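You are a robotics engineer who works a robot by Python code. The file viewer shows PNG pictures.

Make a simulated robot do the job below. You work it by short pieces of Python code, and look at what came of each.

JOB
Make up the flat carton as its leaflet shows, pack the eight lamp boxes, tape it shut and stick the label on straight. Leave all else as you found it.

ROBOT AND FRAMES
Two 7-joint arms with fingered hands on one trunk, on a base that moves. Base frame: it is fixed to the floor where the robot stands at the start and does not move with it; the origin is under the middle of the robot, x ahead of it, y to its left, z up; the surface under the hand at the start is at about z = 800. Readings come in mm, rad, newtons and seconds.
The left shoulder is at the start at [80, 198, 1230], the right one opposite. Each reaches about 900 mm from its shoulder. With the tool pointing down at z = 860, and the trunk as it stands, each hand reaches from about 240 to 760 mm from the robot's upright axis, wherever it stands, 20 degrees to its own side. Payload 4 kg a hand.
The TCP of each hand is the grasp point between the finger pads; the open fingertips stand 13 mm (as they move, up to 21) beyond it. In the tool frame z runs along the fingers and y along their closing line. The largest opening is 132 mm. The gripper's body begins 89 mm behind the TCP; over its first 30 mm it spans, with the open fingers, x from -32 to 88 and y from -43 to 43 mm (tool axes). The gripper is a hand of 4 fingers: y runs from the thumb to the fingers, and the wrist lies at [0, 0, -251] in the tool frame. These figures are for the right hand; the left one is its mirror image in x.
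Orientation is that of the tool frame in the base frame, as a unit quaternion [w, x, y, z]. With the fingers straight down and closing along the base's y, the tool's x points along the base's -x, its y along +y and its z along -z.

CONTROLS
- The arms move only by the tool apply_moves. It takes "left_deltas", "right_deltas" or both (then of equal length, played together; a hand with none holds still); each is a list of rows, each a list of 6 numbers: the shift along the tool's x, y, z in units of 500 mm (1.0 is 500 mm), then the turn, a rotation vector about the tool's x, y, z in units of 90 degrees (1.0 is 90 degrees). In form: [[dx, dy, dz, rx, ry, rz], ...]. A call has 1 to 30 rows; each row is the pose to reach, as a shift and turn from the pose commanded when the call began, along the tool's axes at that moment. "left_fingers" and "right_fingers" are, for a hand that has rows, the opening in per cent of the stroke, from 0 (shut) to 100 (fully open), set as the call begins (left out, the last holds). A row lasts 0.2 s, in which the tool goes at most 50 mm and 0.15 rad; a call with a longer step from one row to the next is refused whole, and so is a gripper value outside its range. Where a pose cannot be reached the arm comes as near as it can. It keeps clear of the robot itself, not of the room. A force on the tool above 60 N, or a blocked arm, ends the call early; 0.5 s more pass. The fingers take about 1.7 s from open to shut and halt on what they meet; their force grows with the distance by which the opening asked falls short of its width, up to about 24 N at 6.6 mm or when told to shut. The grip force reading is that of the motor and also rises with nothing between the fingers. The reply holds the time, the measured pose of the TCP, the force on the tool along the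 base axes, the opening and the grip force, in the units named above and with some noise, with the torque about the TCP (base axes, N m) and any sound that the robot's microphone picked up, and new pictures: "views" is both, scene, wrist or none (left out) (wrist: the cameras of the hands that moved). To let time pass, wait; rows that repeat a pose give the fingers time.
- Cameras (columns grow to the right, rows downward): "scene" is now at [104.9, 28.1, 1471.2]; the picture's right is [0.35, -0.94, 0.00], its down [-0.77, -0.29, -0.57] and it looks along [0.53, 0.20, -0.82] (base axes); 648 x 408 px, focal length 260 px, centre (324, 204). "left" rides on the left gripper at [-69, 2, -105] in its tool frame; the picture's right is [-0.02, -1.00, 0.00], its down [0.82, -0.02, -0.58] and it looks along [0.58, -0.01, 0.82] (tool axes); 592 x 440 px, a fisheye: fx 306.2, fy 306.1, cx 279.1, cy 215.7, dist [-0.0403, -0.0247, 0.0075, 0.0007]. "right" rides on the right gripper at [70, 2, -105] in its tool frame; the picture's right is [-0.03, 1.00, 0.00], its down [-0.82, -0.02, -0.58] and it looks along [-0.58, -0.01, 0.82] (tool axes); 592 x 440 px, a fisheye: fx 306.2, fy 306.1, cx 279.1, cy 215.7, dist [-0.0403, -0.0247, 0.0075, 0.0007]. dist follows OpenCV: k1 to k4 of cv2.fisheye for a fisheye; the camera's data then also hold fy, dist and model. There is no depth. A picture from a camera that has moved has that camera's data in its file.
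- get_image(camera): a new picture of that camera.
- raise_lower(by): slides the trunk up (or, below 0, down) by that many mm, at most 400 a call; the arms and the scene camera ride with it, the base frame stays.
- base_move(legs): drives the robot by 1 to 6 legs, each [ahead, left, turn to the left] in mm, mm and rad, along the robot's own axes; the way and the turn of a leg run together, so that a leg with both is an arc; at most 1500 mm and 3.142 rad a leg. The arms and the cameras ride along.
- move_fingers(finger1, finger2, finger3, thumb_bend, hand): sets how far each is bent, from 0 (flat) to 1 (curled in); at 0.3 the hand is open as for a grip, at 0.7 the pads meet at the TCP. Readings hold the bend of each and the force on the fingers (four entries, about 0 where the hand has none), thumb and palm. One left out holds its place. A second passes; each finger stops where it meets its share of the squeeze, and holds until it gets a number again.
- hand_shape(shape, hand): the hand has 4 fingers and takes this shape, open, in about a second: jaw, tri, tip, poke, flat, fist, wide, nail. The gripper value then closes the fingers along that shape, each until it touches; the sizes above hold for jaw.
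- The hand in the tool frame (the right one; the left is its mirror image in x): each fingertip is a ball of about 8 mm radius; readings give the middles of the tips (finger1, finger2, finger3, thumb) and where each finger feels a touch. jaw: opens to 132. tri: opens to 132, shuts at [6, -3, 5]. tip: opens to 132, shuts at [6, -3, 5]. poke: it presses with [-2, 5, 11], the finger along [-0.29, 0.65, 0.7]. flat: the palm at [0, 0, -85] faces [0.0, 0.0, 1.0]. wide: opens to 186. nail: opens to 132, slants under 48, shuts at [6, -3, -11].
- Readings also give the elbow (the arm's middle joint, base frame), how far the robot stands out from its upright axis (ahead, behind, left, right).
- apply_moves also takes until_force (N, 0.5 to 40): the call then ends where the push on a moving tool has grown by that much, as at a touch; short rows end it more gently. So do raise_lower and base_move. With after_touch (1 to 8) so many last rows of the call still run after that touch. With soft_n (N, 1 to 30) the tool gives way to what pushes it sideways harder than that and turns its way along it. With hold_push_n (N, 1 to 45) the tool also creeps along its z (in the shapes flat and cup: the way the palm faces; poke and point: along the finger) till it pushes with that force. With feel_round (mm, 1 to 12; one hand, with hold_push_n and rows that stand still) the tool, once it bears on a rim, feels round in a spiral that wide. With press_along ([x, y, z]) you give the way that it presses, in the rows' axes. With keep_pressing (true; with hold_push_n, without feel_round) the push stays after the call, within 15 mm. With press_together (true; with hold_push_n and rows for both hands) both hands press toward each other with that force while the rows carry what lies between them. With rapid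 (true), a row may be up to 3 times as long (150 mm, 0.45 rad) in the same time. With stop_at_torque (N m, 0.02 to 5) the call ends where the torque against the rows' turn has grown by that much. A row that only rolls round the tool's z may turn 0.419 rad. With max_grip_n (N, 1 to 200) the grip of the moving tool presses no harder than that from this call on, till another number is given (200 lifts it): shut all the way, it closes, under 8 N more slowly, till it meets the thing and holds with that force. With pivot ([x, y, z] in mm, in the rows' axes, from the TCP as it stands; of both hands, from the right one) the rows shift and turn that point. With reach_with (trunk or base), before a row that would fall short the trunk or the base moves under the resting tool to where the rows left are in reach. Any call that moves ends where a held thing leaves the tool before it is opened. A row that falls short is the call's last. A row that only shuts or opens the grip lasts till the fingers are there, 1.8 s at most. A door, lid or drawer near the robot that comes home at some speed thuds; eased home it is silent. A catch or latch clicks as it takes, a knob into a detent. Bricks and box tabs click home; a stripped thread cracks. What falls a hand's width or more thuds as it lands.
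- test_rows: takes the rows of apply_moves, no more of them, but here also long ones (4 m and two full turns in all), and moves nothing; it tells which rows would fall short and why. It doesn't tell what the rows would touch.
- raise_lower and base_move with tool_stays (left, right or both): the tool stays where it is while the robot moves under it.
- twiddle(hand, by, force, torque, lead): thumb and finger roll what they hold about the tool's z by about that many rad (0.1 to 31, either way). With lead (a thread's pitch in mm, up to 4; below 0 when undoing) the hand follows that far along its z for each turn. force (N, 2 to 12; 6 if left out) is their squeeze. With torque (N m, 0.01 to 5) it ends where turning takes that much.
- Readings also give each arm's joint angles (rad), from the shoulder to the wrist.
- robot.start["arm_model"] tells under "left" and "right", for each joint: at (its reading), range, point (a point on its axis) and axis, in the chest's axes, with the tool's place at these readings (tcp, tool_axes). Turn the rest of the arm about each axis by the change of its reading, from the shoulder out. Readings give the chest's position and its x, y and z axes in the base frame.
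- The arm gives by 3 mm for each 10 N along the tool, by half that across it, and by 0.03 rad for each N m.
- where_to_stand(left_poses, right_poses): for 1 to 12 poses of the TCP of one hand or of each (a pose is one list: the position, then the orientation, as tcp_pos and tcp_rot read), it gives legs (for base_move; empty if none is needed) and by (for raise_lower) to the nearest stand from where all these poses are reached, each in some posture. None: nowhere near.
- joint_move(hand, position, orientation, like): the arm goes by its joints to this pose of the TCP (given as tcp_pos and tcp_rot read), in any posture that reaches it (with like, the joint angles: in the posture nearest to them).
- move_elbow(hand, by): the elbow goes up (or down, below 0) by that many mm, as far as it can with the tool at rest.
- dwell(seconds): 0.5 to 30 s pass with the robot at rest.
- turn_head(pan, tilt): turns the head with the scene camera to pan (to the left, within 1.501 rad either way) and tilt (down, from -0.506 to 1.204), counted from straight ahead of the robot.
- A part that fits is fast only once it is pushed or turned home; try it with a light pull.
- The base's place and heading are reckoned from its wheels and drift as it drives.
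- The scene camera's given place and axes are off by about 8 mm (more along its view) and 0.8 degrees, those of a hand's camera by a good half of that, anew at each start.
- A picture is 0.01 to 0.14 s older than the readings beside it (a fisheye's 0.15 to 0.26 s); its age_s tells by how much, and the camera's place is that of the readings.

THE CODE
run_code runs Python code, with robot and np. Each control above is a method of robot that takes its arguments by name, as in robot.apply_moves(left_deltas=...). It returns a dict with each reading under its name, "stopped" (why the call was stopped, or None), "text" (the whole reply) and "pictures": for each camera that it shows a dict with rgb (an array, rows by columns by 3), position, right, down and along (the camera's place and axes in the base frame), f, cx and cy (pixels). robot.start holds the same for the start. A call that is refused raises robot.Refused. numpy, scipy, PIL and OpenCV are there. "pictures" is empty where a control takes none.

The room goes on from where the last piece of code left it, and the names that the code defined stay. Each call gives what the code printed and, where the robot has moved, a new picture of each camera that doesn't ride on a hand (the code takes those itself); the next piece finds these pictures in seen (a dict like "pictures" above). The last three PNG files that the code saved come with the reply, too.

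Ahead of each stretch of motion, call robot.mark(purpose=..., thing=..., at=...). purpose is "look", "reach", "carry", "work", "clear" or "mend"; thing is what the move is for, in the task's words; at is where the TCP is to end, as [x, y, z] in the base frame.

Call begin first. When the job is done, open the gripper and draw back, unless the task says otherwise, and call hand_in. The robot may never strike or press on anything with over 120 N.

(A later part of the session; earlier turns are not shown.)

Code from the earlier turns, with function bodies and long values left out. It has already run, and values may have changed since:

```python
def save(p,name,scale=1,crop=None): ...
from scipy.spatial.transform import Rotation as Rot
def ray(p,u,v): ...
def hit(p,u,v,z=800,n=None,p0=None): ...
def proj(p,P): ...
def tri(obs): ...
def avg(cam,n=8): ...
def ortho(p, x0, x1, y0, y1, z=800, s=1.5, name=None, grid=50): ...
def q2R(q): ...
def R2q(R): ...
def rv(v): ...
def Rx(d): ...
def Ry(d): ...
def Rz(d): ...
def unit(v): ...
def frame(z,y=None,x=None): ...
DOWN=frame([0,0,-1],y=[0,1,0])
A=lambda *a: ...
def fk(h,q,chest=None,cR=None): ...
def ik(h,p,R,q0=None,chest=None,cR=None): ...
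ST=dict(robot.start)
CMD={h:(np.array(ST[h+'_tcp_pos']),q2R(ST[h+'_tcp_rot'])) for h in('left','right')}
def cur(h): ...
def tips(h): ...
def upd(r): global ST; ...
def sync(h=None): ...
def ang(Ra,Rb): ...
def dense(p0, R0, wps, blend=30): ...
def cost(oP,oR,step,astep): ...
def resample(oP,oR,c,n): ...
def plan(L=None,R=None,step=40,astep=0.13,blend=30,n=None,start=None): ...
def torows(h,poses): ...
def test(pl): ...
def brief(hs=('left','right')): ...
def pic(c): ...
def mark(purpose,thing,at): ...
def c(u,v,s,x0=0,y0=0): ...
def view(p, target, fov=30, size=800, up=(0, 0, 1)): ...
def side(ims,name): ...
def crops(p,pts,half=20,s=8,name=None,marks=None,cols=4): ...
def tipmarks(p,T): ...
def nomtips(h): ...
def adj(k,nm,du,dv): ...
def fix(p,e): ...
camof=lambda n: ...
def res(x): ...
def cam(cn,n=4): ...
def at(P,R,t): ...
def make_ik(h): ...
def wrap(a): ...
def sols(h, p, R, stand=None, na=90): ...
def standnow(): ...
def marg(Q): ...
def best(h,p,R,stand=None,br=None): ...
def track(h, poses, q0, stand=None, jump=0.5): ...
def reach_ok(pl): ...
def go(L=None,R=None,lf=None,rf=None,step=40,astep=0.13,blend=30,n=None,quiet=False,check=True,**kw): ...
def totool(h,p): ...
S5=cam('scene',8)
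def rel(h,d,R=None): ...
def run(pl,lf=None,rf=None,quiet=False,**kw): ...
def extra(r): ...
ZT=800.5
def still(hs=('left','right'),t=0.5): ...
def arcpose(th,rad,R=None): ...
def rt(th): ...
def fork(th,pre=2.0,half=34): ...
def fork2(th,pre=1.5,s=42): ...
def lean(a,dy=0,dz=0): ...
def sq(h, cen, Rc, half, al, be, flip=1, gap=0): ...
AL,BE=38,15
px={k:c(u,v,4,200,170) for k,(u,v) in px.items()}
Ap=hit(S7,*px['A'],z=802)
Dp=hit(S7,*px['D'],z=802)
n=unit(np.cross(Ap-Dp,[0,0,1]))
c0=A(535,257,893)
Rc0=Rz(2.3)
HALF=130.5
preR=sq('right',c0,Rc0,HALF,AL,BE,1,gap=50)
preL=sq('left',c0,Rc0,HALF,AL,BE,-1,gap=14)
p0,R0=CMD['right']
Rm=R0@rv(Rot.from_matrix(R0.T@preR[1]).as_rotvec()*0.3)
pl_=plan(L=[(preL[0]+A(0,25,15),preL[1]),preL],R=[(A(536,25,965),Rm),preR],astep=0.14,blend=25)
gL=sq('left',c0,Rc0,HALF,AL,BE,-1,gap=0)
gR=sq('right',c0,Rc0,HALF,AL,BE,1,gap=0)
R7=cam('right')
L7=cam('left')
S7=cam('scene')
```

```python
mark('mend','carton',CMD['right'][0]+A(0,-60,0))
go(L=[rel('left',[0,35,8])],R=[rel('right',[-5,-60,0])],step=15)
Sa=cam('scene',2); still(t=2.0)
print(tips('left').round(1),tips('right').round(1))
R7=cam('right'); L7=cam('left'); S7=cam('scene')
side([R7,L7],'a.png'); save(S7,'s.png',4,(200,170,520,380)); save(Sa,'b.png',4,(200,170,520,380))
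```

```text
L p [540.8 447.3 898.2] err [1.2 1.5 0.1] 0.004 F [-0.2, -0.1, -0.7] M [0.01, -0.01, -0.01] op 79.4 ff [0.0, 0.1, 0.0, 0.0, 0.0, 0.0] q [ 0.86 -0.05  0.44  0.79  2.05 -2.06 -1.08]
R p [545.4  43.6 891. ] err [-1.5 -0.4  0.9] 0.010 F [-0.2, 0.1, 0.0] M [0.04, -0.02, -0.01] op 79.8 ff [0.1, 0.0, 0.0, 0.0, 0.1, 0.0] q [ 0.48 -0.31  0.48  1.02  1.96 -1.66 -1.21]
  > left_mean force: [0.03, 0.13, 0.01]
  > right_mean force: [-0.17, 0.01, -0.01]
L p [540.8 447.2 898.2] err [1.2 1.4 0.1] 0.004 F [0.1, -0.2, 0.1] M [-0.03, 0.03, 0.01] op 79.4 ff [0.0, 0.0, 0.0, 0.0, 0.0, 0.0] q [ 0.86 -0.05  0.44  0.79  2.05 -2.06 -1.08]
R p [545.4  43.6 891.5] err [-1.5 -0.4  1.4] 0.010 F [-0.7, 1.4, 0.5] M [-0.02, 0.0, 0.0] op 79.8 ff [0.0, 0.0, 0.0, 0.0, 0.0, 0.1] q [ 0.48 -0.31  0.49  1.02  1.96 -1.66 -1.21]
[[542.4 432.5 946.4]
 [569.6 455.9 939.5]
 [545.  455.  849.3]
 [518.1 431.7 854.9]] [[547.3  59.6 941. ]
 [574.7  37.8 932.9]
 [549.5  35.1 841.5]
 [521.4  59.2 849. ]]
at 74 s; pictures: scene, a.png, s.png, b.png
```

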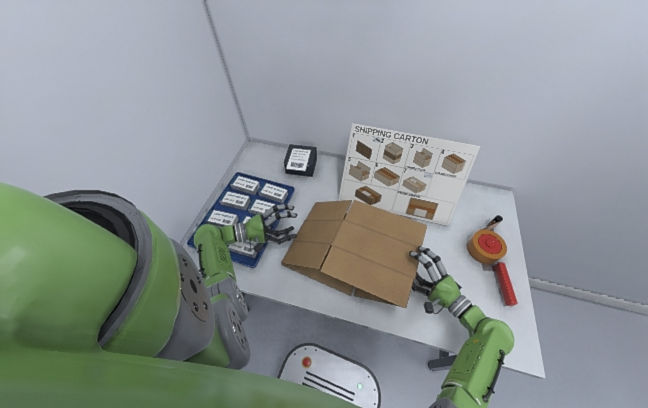

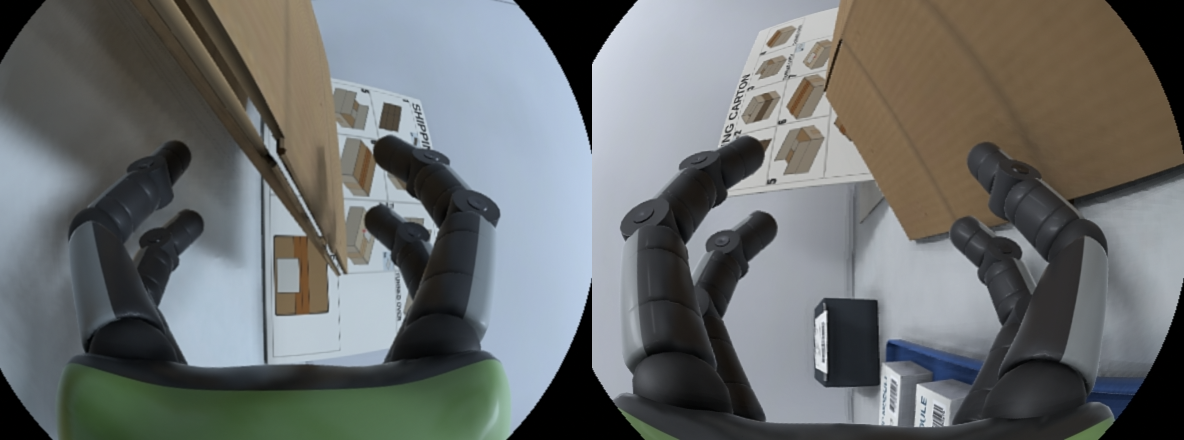

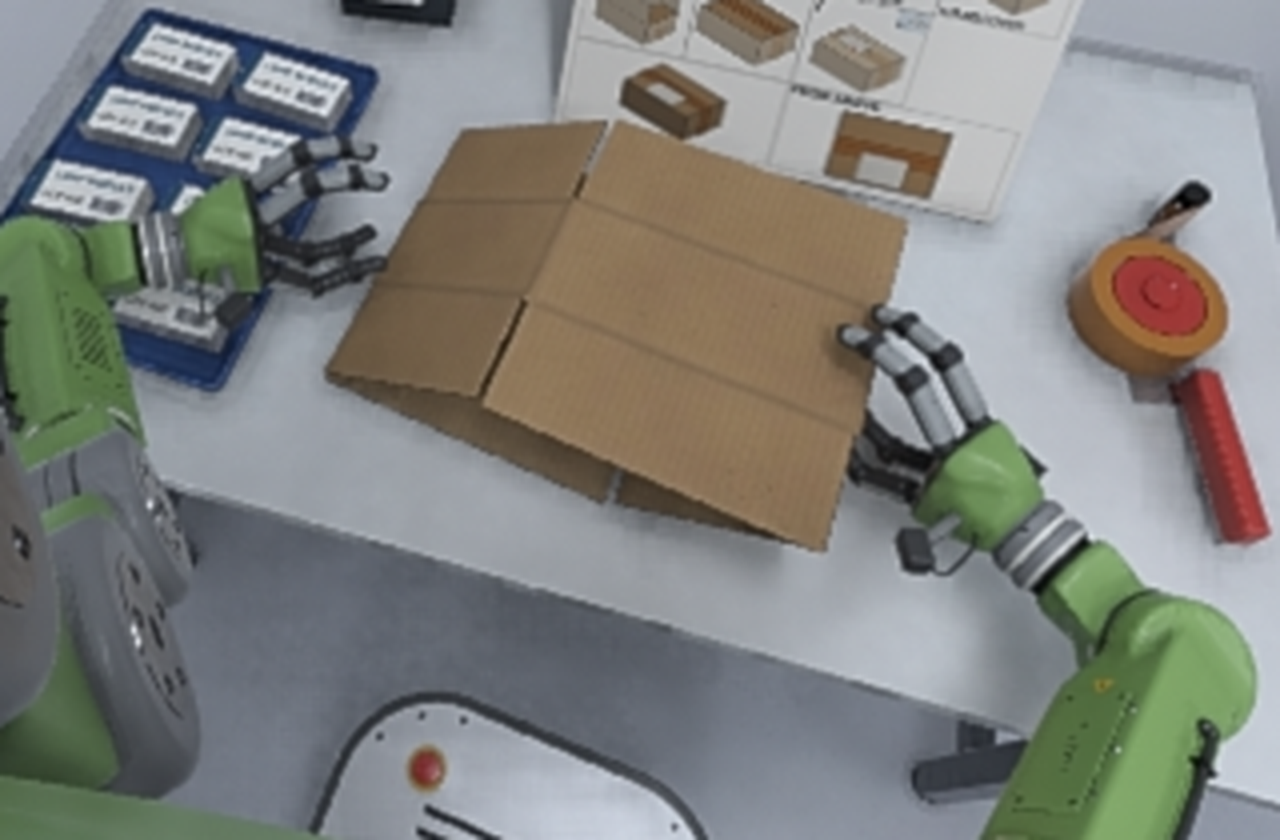

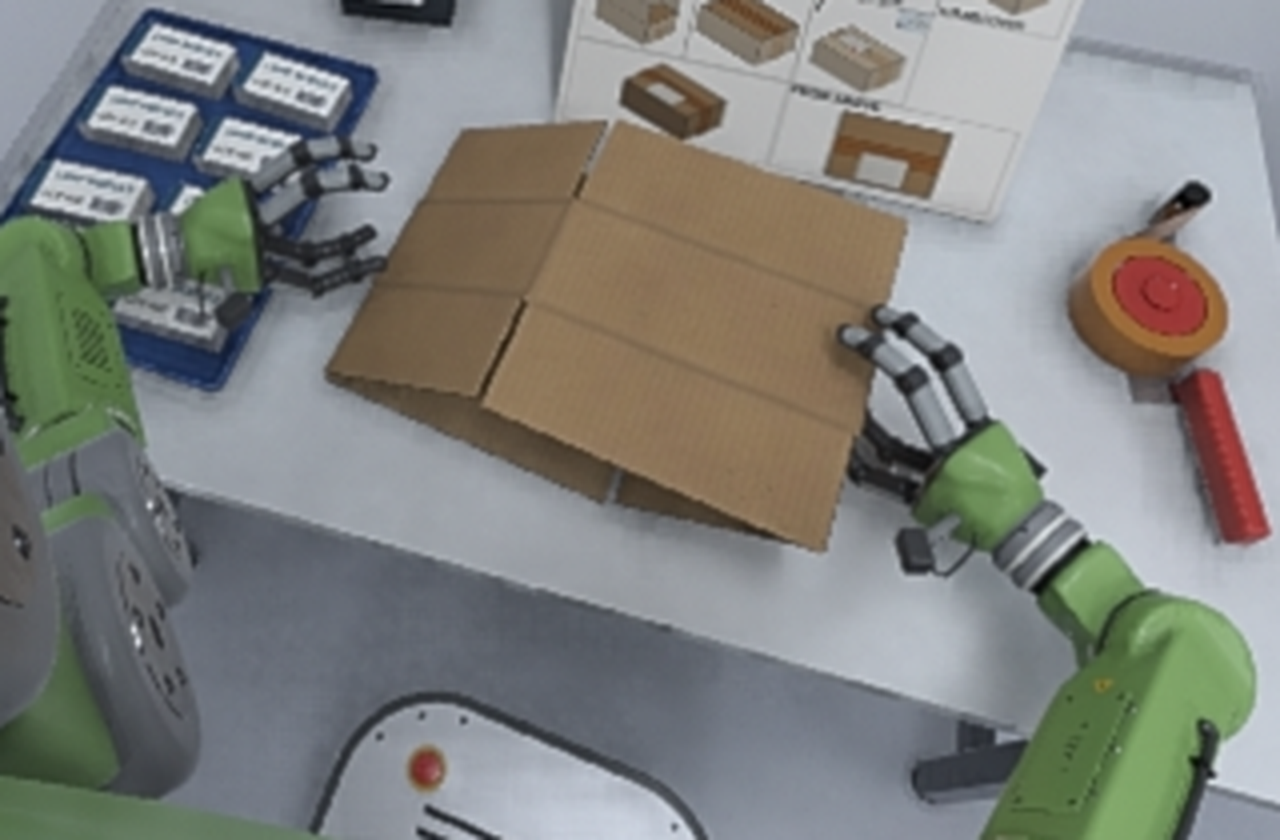

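```python
px=dict(A=(328,378),D=(606,500),C=(825,549),B=(485,407),Bf=(616,122),Cf=(907,221),Af=(461,130))
px={k:c(u,v,4,200,170) for k,(u,v) in px.items()}
Ap=hit(S7,*px['A'],z=802); Dp=hit(S7,*px['D'],z=802); print(Ap,Dp,np.linalg.norm(Ap-Dp),hit(S7,*px['Af'],z=806))
n=unit(np.cross(Ap-Dp,[0,0,1]))
for k in'BC': print(k,hit(S7,*px[k],n=n,p0=Ap))
for z in(890,900,910):
  print(z,[hit(S7,*px[k],z=z).round() for k in('Bf','Cf','B','C')])
print(tri([(S7,*px['Cf']),(R7,346,273)]))
```

```text
[427.87510361 442.70889892 802.        ] [414.0032494  191.64312739 802.        ] 251.44870246998786 [704.46604476 431.40192225 806.        ]
B [419.76991586 296.0136422  894.36008884]
C [405.74430447  42.16502954 901.9806432 ]
890 [array([707., 281., 890.]), array([696.,  24., 890.]), array([421., 297., 890.]), array([410.,  40., 890.])]
900 [array([700., 280., 900.]), array([689.,  26., 900.]), array([418., 295., 900.]), array([406.,  42., 900.])]
910 [array([693., 279., 910.]), array([682.,  28., 910.]), array([414., 294., 910.]), array([403.,  44., 910.])]
(array([684.38535784,  27.20243022, 906.17786269]), [array([0., 0.]), array([-0. , -0.1])])
at 74 s; pictures: none, as the robot has not moved
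```

```python
XC=555.; RF=Rx(45)@DOWN; HF=41.
RLs=Rx(-40)@Rz(180)@DOWN     # left hand, mirror of the right, camera on the near side
def lstop(Ay): return (at(A(XC,Ay+9,810.0),RLs,A(0,-8,5)),RLs)
def fork3(th,Dy,s=47,off=0):
    t=np.radians(th); u=A(0,-np.cos(t),np.sin(t)); n=A(0,-np.sin(t),-np.cos(t)); C=A(XC,Dy,803)+178*u
    return (at(C-s*u+(11+off)*n,RF,A(0,-HF,5)),RF)
print(RLs@A(0,-8,5))
l0=lstop(439+10); r0=fork3(34,182,42,7)
mark('mend','carton: fingers to its two folds',r0[0])
go(L=[(l0[0]+A(0,6,40),RLs),l0],R=[r0],lf=0,rf=50,step=15,astep=0.11)
print(tips('left').round(1),tips('right').round(1))
R7=cam('right'); L7=cam('left'); S7=cam('scene')
side([R7,L7],'a.png'); save(S7,'s.png',4,(200,170,520,380))
```

```text
[ 9.79717439e-16  2.91441750e+00 -8.97252309e+00]
L p [555.1 457.  820.6] err [0.1 1.9 1.6] 0.005 F [0.6, 0.3, -0.4] M [-0.03, -0.04, 0.0] op 0.0 ff [0.1, 0.0, 0.0, 0.1, 0.0, 0.0] q [ 0.56  0.39  0.24  0.69  1.31 -2.11 -1.44]
R p [552.4  85.6 896.5] err [-2.6  1.  -0.2] 0.011 F [0.7, 0.1, -0.2] M [0.01, 0.02, 0.01] op 65.4 ff [0.0, 0.0, 0.1, 0.1, 0.0, 0.0] q [ 0.15 -0.11  0.68  1.03  1.48 -2.08 -0.96]
[[536.6 449.3 820.5]
 [572.9 448.9 820.5]
 [573.7 462.1 809.1]
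 [536.6 459.5 810. ]] [[534.7 118.3 921.5]
 [570.8 118.2 922.1]
 [570.   59.  864.7]
 [533.8  60.  864.2]]
at 77 s; pictures: scene, a.png, s.png
```

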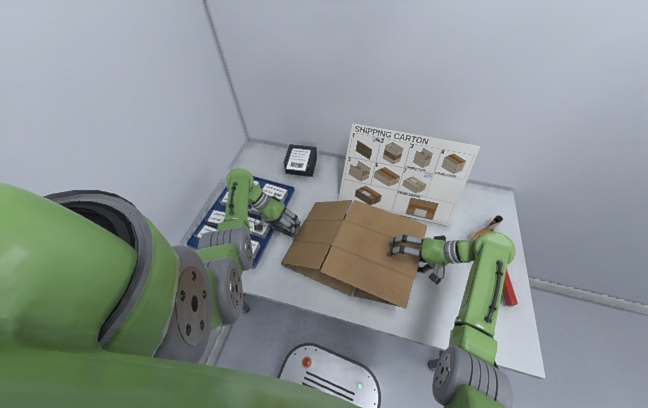

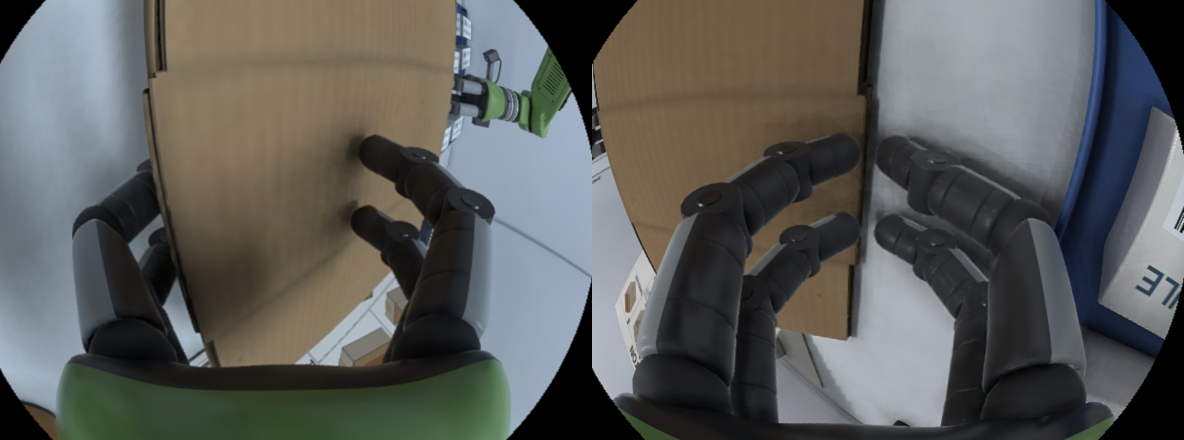

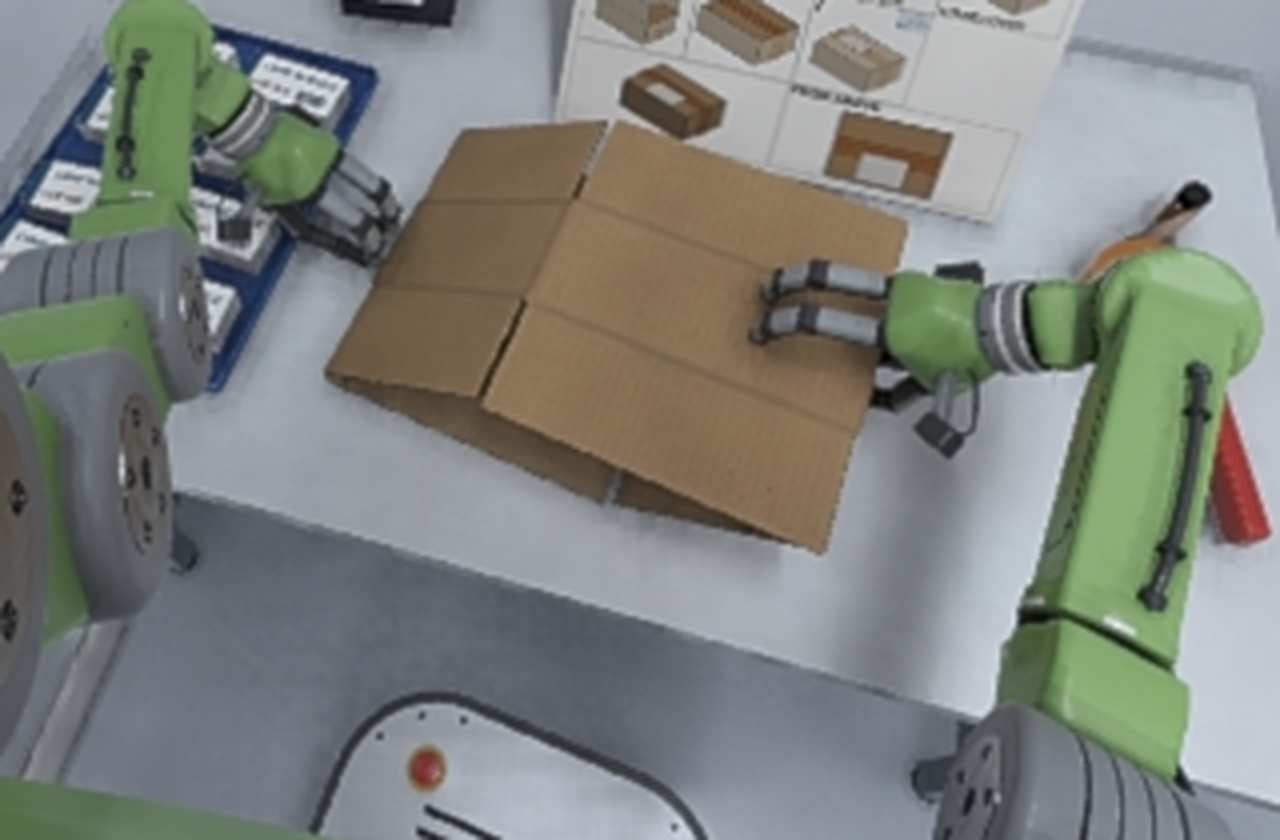

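```python
Ay=368.; Dy=Ay-257
def lstop2(th):
    t=np.radians(th); yu=Ay+(8-14.5*np.cos(t))/np.sin(t)
    return lstop(max(Ay,yu+12.3-9))
WL=[lstop(439)]+[lstop(439+(Ay-439)*t) for t in np.linspace(0,1,6)[1:]]+[lstop2(th) for th in np.linspace(48,90,10)[1:]]
WR=[fork3(34,182,42,1)]+[fork3(34+14*t,182+(Dy-182)*t,42+3*t) for t in np.linspace(0,1,6)[1:]]+[fork3(th,Dy,s) for th,s in zip(np.linspace(48,90,10)[1:],[46,46,46,46.5,47,47,47.5,48,48.5])]
pl_={'left':WL,'right':WR}; print(reach_ok(pl_))
mark('mend','carton: press it open again',WR[-1][0])
run({h:v[:9] for h,v in pl_.items()})
if np.linalg.norm(ST['right_contact_force'])<8: run({h:v[9:] for h,v in pl_.items()})
print(tips('left').round(1),tips('right').round(1))
R7=cam('right'); L7=cam('left'); S7=cam('scene')
side([R7,L7],'a.png'); save(S7,'s.png',4,(200,170,520,380))
```

```text
True
  > right_touch: [[18.5, 37.1, 8.6], [-18.5, 37.0, 9.1], [-18.8, -38.6, 7.0], [17.9, -36.2, 7.7]]
L p [556.2 378.1 819.7] err [ 1.2 -0.6  0.7] 0.005 F [-0.5, 1.8, 2.7] M [0.02, 0.05, -0.05] op 0.0 ff [0.1, 0.0, 0.0, 0.0, 0.0, 0.0] q [ 0.41  0.19  0.35  0.84  1.34 -2.07 -1.31]
R p [555.   63.4 947.2] err [ 0.  -1.4  0.3] 0.014 F [-0.4, -3.6, 0.9] M [-0.01, 0.0, 0.04] op 68.2 ff [3.9, 3.6, 5.8, 0.0, 5.0, 0.0] q [ 0.2  -0.17  0.84  1.04  1.6  -2.27 -0.79]
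  > left_touch: [[-19.1, 27.4, -2.4], -, -, -]
  > right_touch: [[18.2, 39.4, 9.0], [-18.0, 40.2, 8.6], [-18.5, -42.4, 9.1], [18.2, -39.7, 8.6]]
L p [555.2 388.5 821.3] err [0.2 3.1 2.3] 0.011 F [1.0, 7.0, 2.2] M [-0.23, 0.1, -0.15] op 0.0 ff [7.8, 0.0, 0.0, 0.0, 0.1, 0.1] q [ 0.43  0.21  0.34  0.82  1.34 -2.08 -1.32]
R p [554.2 121.9 965.5] err [-0.8 -3.6  0.5] 0.015 F [0.9, -4.9, 3.0] M [-0.12, -0.01, -0.08] op 72.3 ff [4.8, 4.6, 6.6, 0.0, 5.4, 0.1] q [ 0.06 -0.21  0.87  1.1   1.55 -2.18 -0.71]
[[537.2 382.2 819.7]
 [573.2 382.8 819.2]
 [573.3 389.4 814. ]
 [536.9 389.  814.4]] [[536.5 156.7 992.7]
 [572.2 157.  993.1]
 [572.   91.7 928.5]
 [534.5  93.6 931.6]]
at 81 s; pictures: scene, a.png, s.png
```

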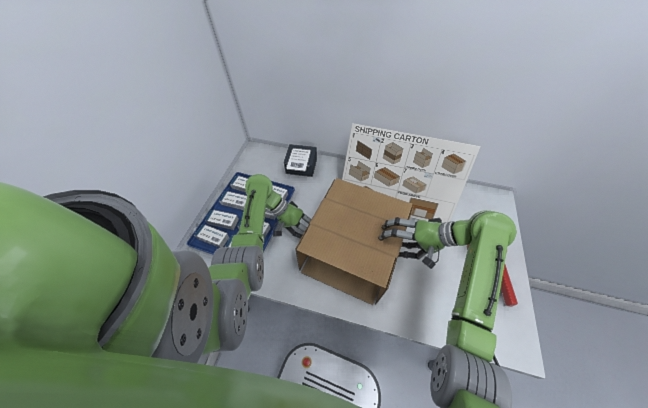

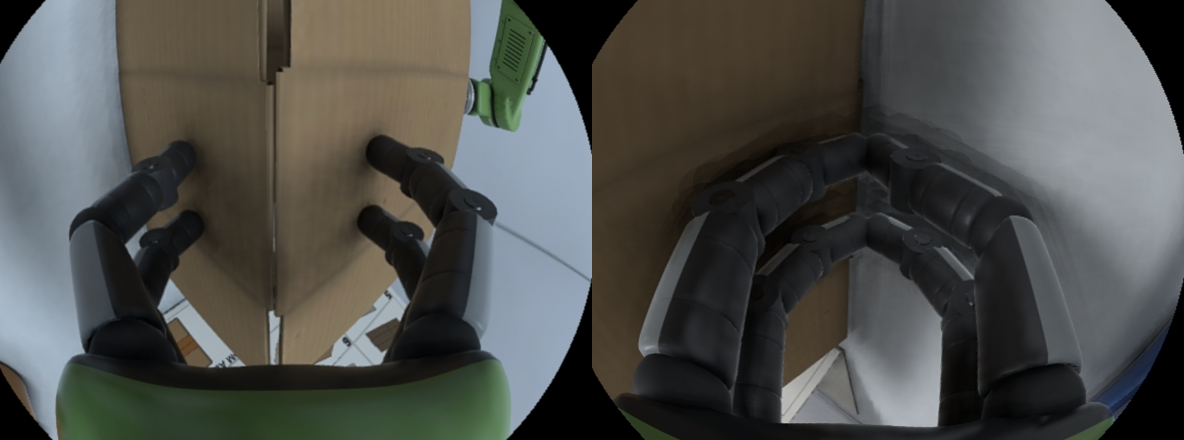

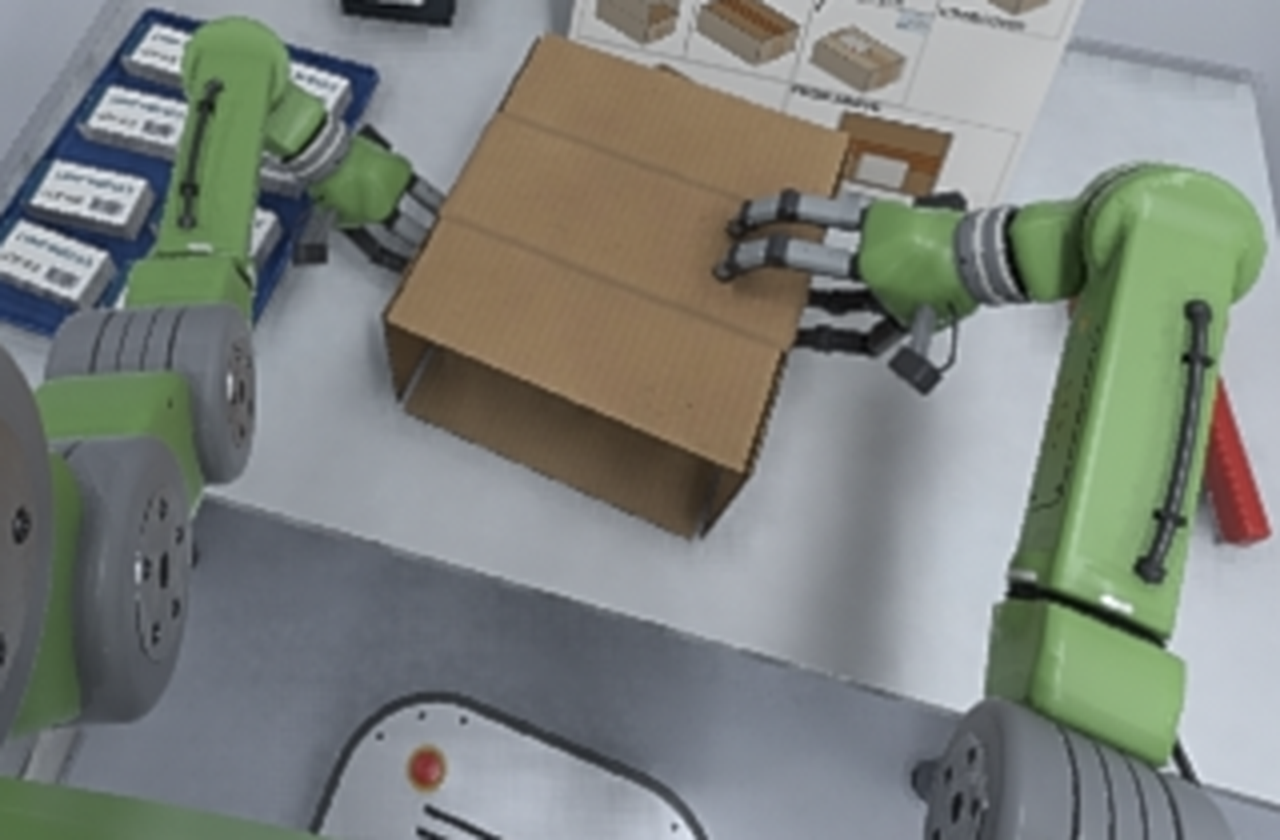

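```python
px=dict(A=(405,410),D=(692,537),C=(744,473),B=(389,316),Bf=(541,35),Cf=(849,137))
px={k:c(u,v,4,200,170) for k,(u,v) in px.items()}
Ap=hit(S7,*px['A'],z=802); Dp=hit(S7,*px['D'],z=802); print(Ap,Dp,np.linalg.norm(Ap-Dp))
print([hit(S7,*px[k],z=983).round(1) for k in('Bf','Cf','B','C')])
print(ST['left_fingertips'],ST['right_fingertips'])
```

```text
[425.64658668 370.58019548 802.        ] [411.04928135 120.8646459  802.        ] 250.1418338149322
[array([703.9, 354.7, 983. ]), array([690.9,  97.5, 983. ]), array([427.2, 369.3, 983. ]), array([407.7, 115.3, 983. ])]
[[-18.0, 3.8, 5.4], [18.0, 3.0, 5.2], [18.1, -5.4, 4.9], [-18.3, -4.8, 5.0]] [[17.9, 43.9, 4.7], [-17.8, 44.4, 4.9], [-17.9, -47.4, 5.5], [19.6, -44.0, 4.4]]
at 81 s; pictures: none, as the robot has not moved
```

```python
c0=A(558,236,893); Rc0=Rz(-3.3); HALF=132
gL=sq('left',c0,Rc0,HALF,AL,BE,-1,gap=0); gR=sq('right',c0,Rc0,HALF,AL,BE,1,gap=0)
p0,R0=CMD['left']
def mixR(Ra,Rb,t): return Ra@rv(Rot.from_matrix(Ra.T@Rb).as_rotvec()*t)
WL=[(p0+A(0,20,20),mixR(R0,gL[1],0.3)),(gL[0]+A(0,22,-12),mixR(R0,gL[1],0.85)),(gL[0]+A(0,8,0),gL[1]),gL]
mark('reach','carton, left end wall',gL[0])
go(L=WL,lf=60,step=14,astep=0.11,blend=8); brief(['right'])
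print(tips('left').round(1),tips('right').round(1))
S7=cam('scene'); save(S7,'s.png',4,(200,170,520,380))
```

```text
> left_touch: [[-23.4, 46.2, 13.9], -, -, -]
  > right_touch: [[18.0, 37.1, 9.1], [-17.4, 36.9, 8.7], [-19.7, -40.9, 10.5], [18.0, -37.2, 8.7]]
L p [579.5 394.5 891.5] err [1.9 4.4 1.4] 0.016 F [0.7, 5.9, -2.3] M [-0.22, 0.06, 0.03] op 77.3 ff [6.5, 0.0, 0.1, 0.1, 0.0, 0.0] q [ 0.68  0.05  0.35  0.74  2.02 -1.93 -1.16]
R p [554.4 123.7 966.7] err [-0.6 -1.8  1.7] 0.011 F [-1.4, -6.2, 6.0] M [0.02, 0.01, -0.04] op 67.0 ff [3.7, 3.9, 4.1, 0.0, 3.1, 0.1] q [ 0.06 -0.21  0.87  1.1   1.56 -2.18 -0.71]
[[579.4 380.  936.9]
 [609.3 400.7 933.7]
 [584.3 401.1 842. ]
 [555.4 380.1 848.1]] [[536.7 156.1 992.4]
 [572.6 157.3 992. ]
 [572.1  96.5 932.6]
 [534.9  99.3 933.8]]
at 84 s; pictures: scene, s.png
```

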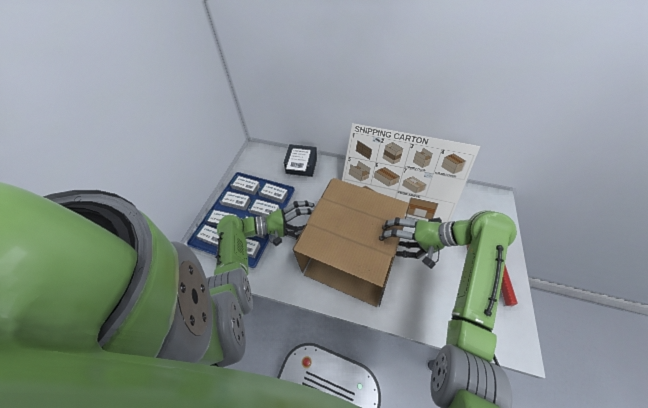

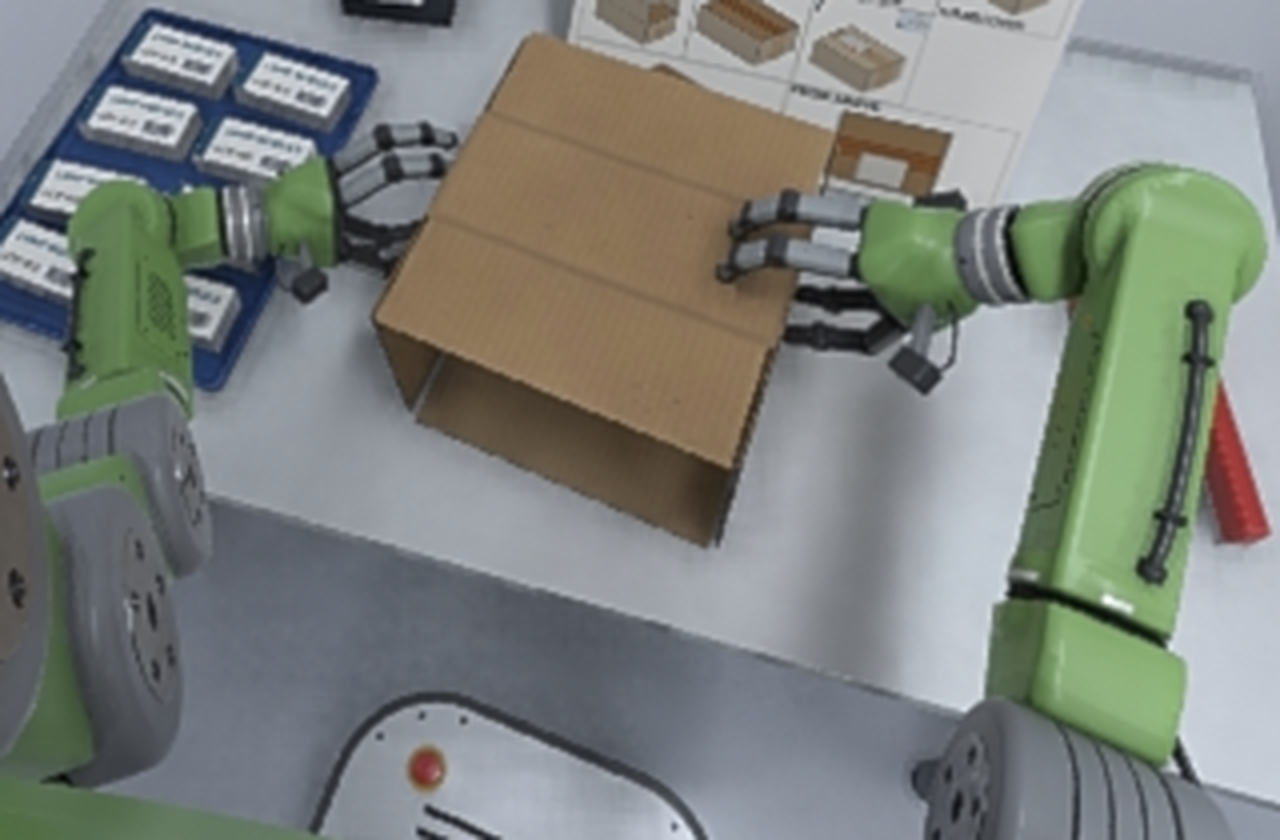

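```python
p0,R0=CMD['right']; th0=p0+R0@A(18,-41,5); tf=gR[0]+gR[1]@A(18,-47.5,5); print(th0,tf)
W=[]
for t in np.linspace(0,1,8)[1:]:
    R=mixR(R0,gR[1],t); P=A(th0[0]+(tf[0]-th0[0])*t,th0[1]+(tf[1]-th0[1])*t,th0[2]-30*t**3)
    W.append((at(P,R,A(18,-41-6.5*min(1,3*t),5)),R)); print((W[-1][0]+R@A(18,47.5,5)).round(),(W[-1][0]+R@A(-18,47.5,5)).round())
W.append(gR)
mark('reach','carton, right end wall',gR[0])
go(R=W,rf=60,step=12,astep=0.12,blend=0); brief(['left'])
print(tips('left').round(1),tips('right').round(1))
R7=cam('right'); L7=cam('left'); S7=cam('scene')
side([R7,L7],'a.png'); save(S7,'s.png',4,(200,170,520,380))
```

```text
[537.  100.  932.5] [537.66751713  96.93983233 847.11852325]
[ 543.  157. 1003.] [ 579.  153. 1003.]
[ 550.  150. 1010.] [ 585.  143. 1009.]
[ 554.  141. 1013.] [ 589.  129. 1012.]
[ 558.  130. 1014.] [ 591.  115. 1012.]
[ 561.  119. 1011.] [ 592.  101. 1008.]
[ 562.  107. 1005.] [591.  86. 999.]
[562.  96. 994.] [588.  72. 987.]
  > left_touch: [[-23.4, 49.8, 12.3], -, -, [-22.4, -53.5, 14.5]]
  > right_touch: [[23.2, 45.8, 14.2], -, -, [22.2, -41.6, 13.4]]
R p [557.8  77.8 889.8] err [-2.  -2.8 -0.3] 0.004 F [-0.2, -7.7, 1.3] M [0.2, 0.02, 0.02] op 60.2 ff [5.1, 0.0, 0.1, 0.0, 3.0, 0.1] q [ 0.32 -0.38  0.47  1.1   1.94 -1.36 -1.32]
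L p [578.6 396.6 891.1] err [1.  6.5 1. ] 0.008 F [0.1, 8.6, -0.8] M [-0.04, 0.0, -0.08] op 79.5 ff [4.8, 0.0, 0.0, 0.1, 3.7, 0.0] q [ 0.68  0.06  0.35  0.75  2.02 -1.93 -1.17]
[[579.2 381.7 939.8]
 [608.4 402.3 933.3]
 [583.5 403.5 841.6]
 [554.4 381.3 848.2]] [[559.6  93.  936. ]
 [582.8  69.4 916.9]
 [565.6  69.5 853.7]
 [538.4  93.4 855.7]]
at 87 s; pictures: scene, a.png, s.png
```

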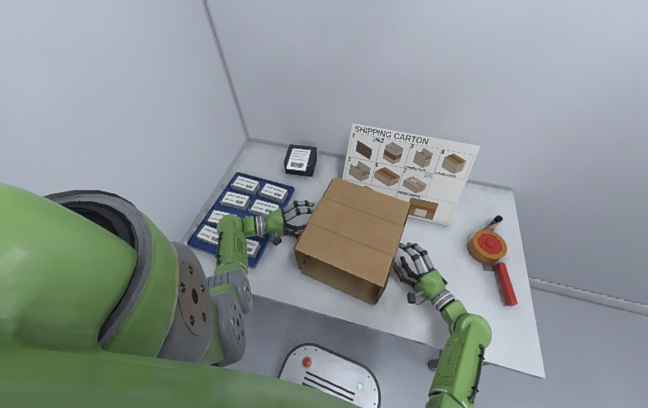

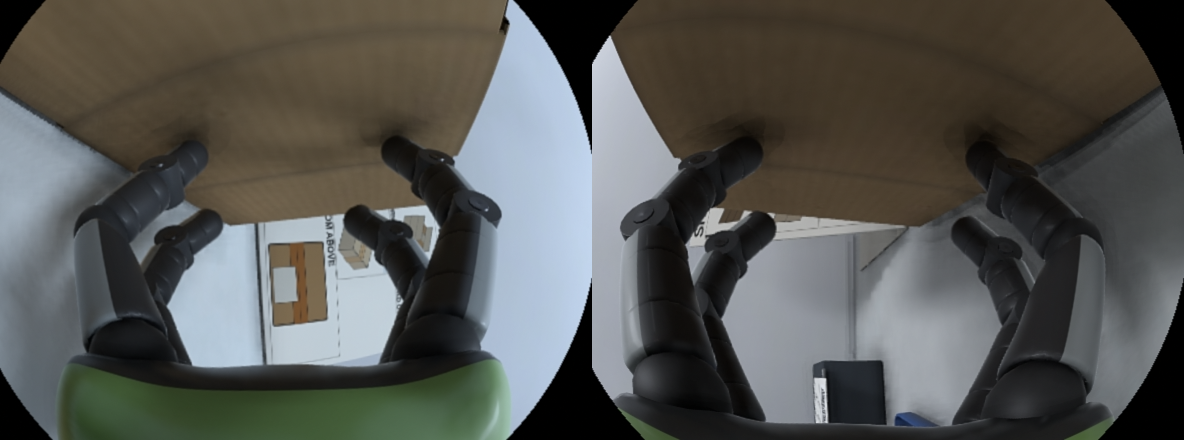

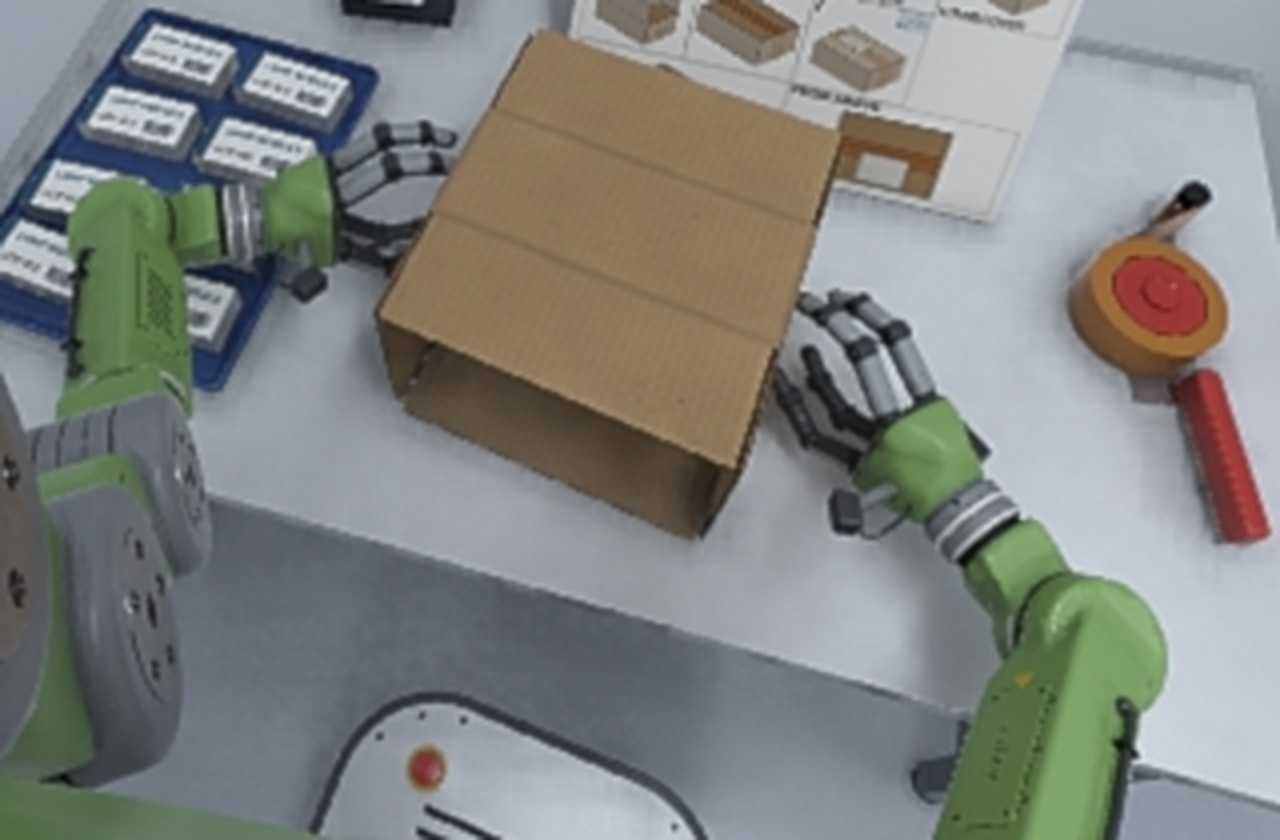

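```python
def carry(c_from,R_from,path):
    # path: list of (centre, carton rotation); both hands ride rigidly with the carton
    out={}
    for h in('left','right'):
        p,R=CMD[h]; pl=R_from.T@(p-c_from); Rl=R_from.T@R
        out[h]=[(cc+Rc@pl,Rc@Rl) for cc,Rc in path]
    return out
c1=A(520,190,0); path=[]
N=17
for t in np.linspace(0,1,N+1)[1:]:
    s=np.clip((t-0.08)/0.9,0,1); s=s*s*(3-2*s)*0.5+s*0.5; psi=np.radians(90*s)
    z=ZT+142*np.sin(psi)+92.5*np.cos(psi)+14*min(1,t/0.08,(1-t)/0.1+0.45)
    path.append((A(c0[0]+(c1[0]-c0[0])*s,c0[1]+(c1[1]-c0[1])*s,z),Rz(-3.3*(1-s))@Ry(90*s)))
pl_=carry(c0,Rc0,path); print(path[-1][0],reach_ok(pl_))
for h in pl_: print(max(ang(a[1],b[1]) for a,b in zip(pl_[h][:-1],pl_[h][1:])))
mark('carry','carton: stand it up',pl_['right'][-1][0])
if reach_ok(pl_):
    run(pl_)
    print(tips('left').round(1),tips('right').round(1))
    R7=cam('right'); L7=cam('left'); S7=cam('scene')
    side([R7,L7],'a.png'); save(S7,'s.png',4,(200,150,520,380))
```

```text
[520.  190.  948.8] True
0.12799331842797454
0.12799331842797457
  > left_touch: [-, -, -, [-24.3, -51.8, 12.6]]
  > right_touch: [[23.5, 52.1, 13.7], -, -, [21.2, -52.5, 13.0]]
  > stopped in row 4 (right hand): the held thing left the tool; the commanded pose is now the measured one
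STOPPED
L p [576.7 392.8 916. ] err [1.5 4.7 2.6] 0.018 F [0.0, 2.6, 0.7] M [0.07, 0.02, -0.09] op 79.2 ff [0.0, 0.0, 0.0, 0.0, 2.0, 0.0] q [ 0.67 -0.06  0.46  0.87  2.   -1.94 -0.98]
R p [557.6  75.3 913.6] err [-0.5 -3.1 -0.3] 0.007 F [0.0, -1.7, -1.1] M [-0.02, -0.04, -0.02] op 79.1 ff [0.8, 0.0, 0.0, 0.0, 1.1, 0.0] q [ 0.33 -0.45  0.56  1.19  1.85 -1.38 -1.13]
[[581.4 377.4 964. ]
 [609.4 398.9 955.9]
 [578.  399.5 866.3]
 [550.  377.2 875.1]] [[565.2  90.6 965.4]
 [589.7  67.  952.4]
 [557.6  67.8 863.4]
 [533.   92.4 872.5]]
at 89 s; pictures: scene, a.png, s.png
```

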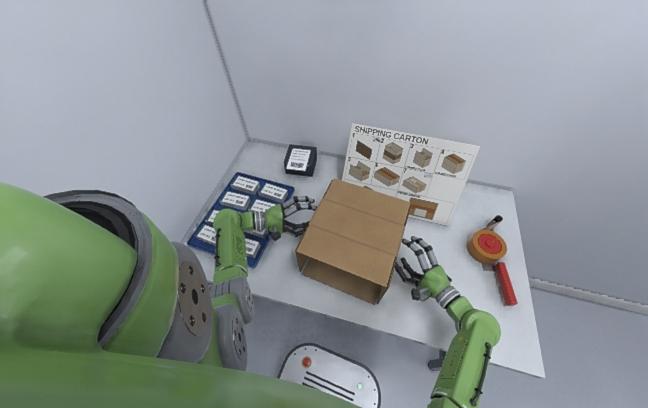

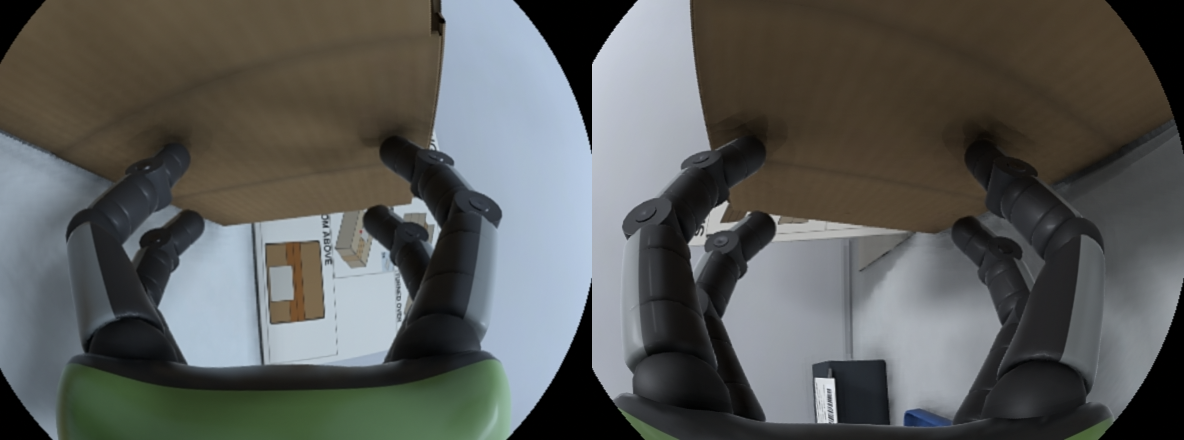

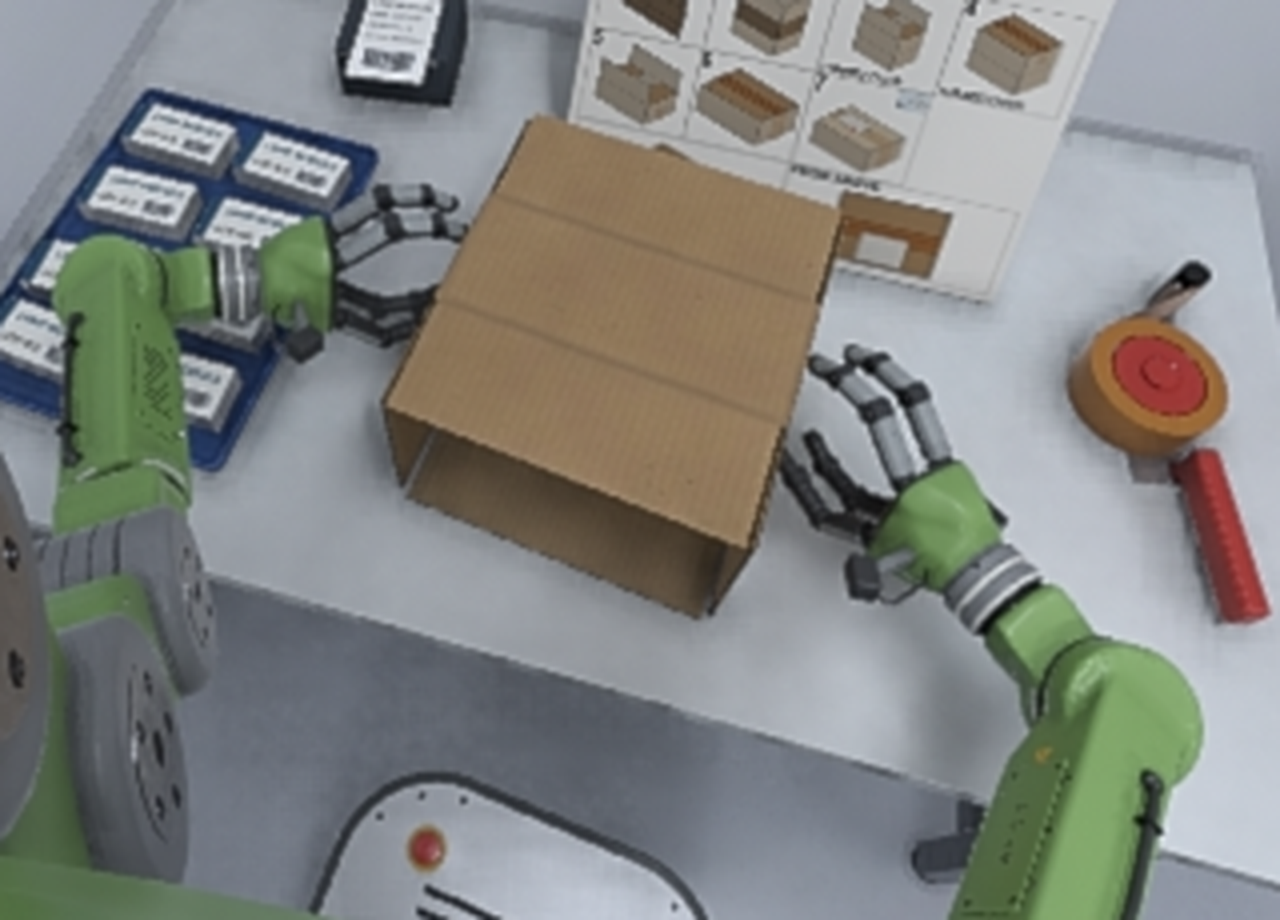

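```python
def run(pl,lf=None,rf=None,quiet=False,**kw):
    N=len(next(iter(pl.values()))); nch=int(np.ceil(N/30)); edges=np.linspace(0,N,nch+1).round().astype(int)
    for a,b in zip(edges[:-1],edges[1:]):
        args={h+'_deltas':torows(h,v[a:b]) for h,v in pl.items()}
        if a==0:
            if lf is not None: args['left_fingers']=float(lf)
            if rf is not None: args['right_fingers']=float(rf)
        st={h:CMD[h] for h in pl}
        r=upd(robot.apply_moves(**args,**kw))
        for h,v in pl.items(): CMD[h]=v[b-1]
        short='out of reach' in r['text']
        if not quiet or r['stopped'] or short: extra(r)
        if any(k in kw for k in('soft_n','hold_push_n')) or short or (r['stopped'] and 'measured one' in r['stopped']):
            for h in pl: sync(h)
        elif r['stopped']:
            for h,v in pl.items():
                seq=[st[h]]+list(v[a:b]); p,R=cur(h); bst=None
                for (pa,Ra),(pb,Rb) in zip(seq[:-1],seq[1:]):
                    w=Rot.from_matrix(Ra.T@Rb).as_rotvec()
                    for t in np.linspace(0,1,21):
                        pp=pa+(pb-pa)*t; Rr=Ra@rv(w*t); d=np.linalg.norm(pp-p)+100*ang(Rr,R)
                        if bst is None or d<bst[0]: bst=(d,pp,Rr)
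                CMD[h]=(bst[1],bst[2])
        if r['stopped'] or short: print('STOPPED'); r['short']=True; break
    if not quiet: brief(list(pl))
    return r
sync()
mark('mend','carton: squeeze it again',CMD['right'][0]+A(0,4,0))
go(L=[rel('left',[0,-4,0])],R=[rel('right',[0,4,0])],n=3)
print(tips('left').round(1),tips('right').round(1), ST['right_grasp_force'],ST['left_grasp_force'])
```

```text
> left_touch: [[-22.6, 48.8, 14.3], -, -, [-22.9, -53.0, 12.9]]
  > right_touch: [[23.1, 49.9, 13.1], -, -, [22.6, -53.1, 12.5]]
L p [577.4 393.4 915.9] err [ 0.7  4.6 -0.1] 0.008 F [0.1, 12.5, -0.8] M [0.06, 0.05, -0.12] op 79.0 ff [5.6, 0.0, 0.0, 0.1, 6.4, 0.1] q [ 0.67 -0.06  0.47  0.88  1.99 -1.94 -0.97]
R p [556.5  76.6 915.6] err [-1.1 -2.7  2. ] 0.003 F [-0.3, -11.0, 1.5] M [0.13, 0.07, 0.09] op 79.4 ff [6.6, 0.0, 0.0, 0.0, 5.4, 0.0] q [ 0.33 -0.46  0.56  1.2   1.85 -1.38 -1.12]
[[581.9 378.3 964.3]
 [610.  399.1 956. ]
 [578.8 400.4 866.2]
 [551.3 378.8 874.4]] [[562.3  91.3 964.8]
 [588.6  68.3 954.4]
 [556.4  69.  865.5]
 [532.   93.5 873.8]] 0.0 0.0
at 90 s; pictures: scene
```

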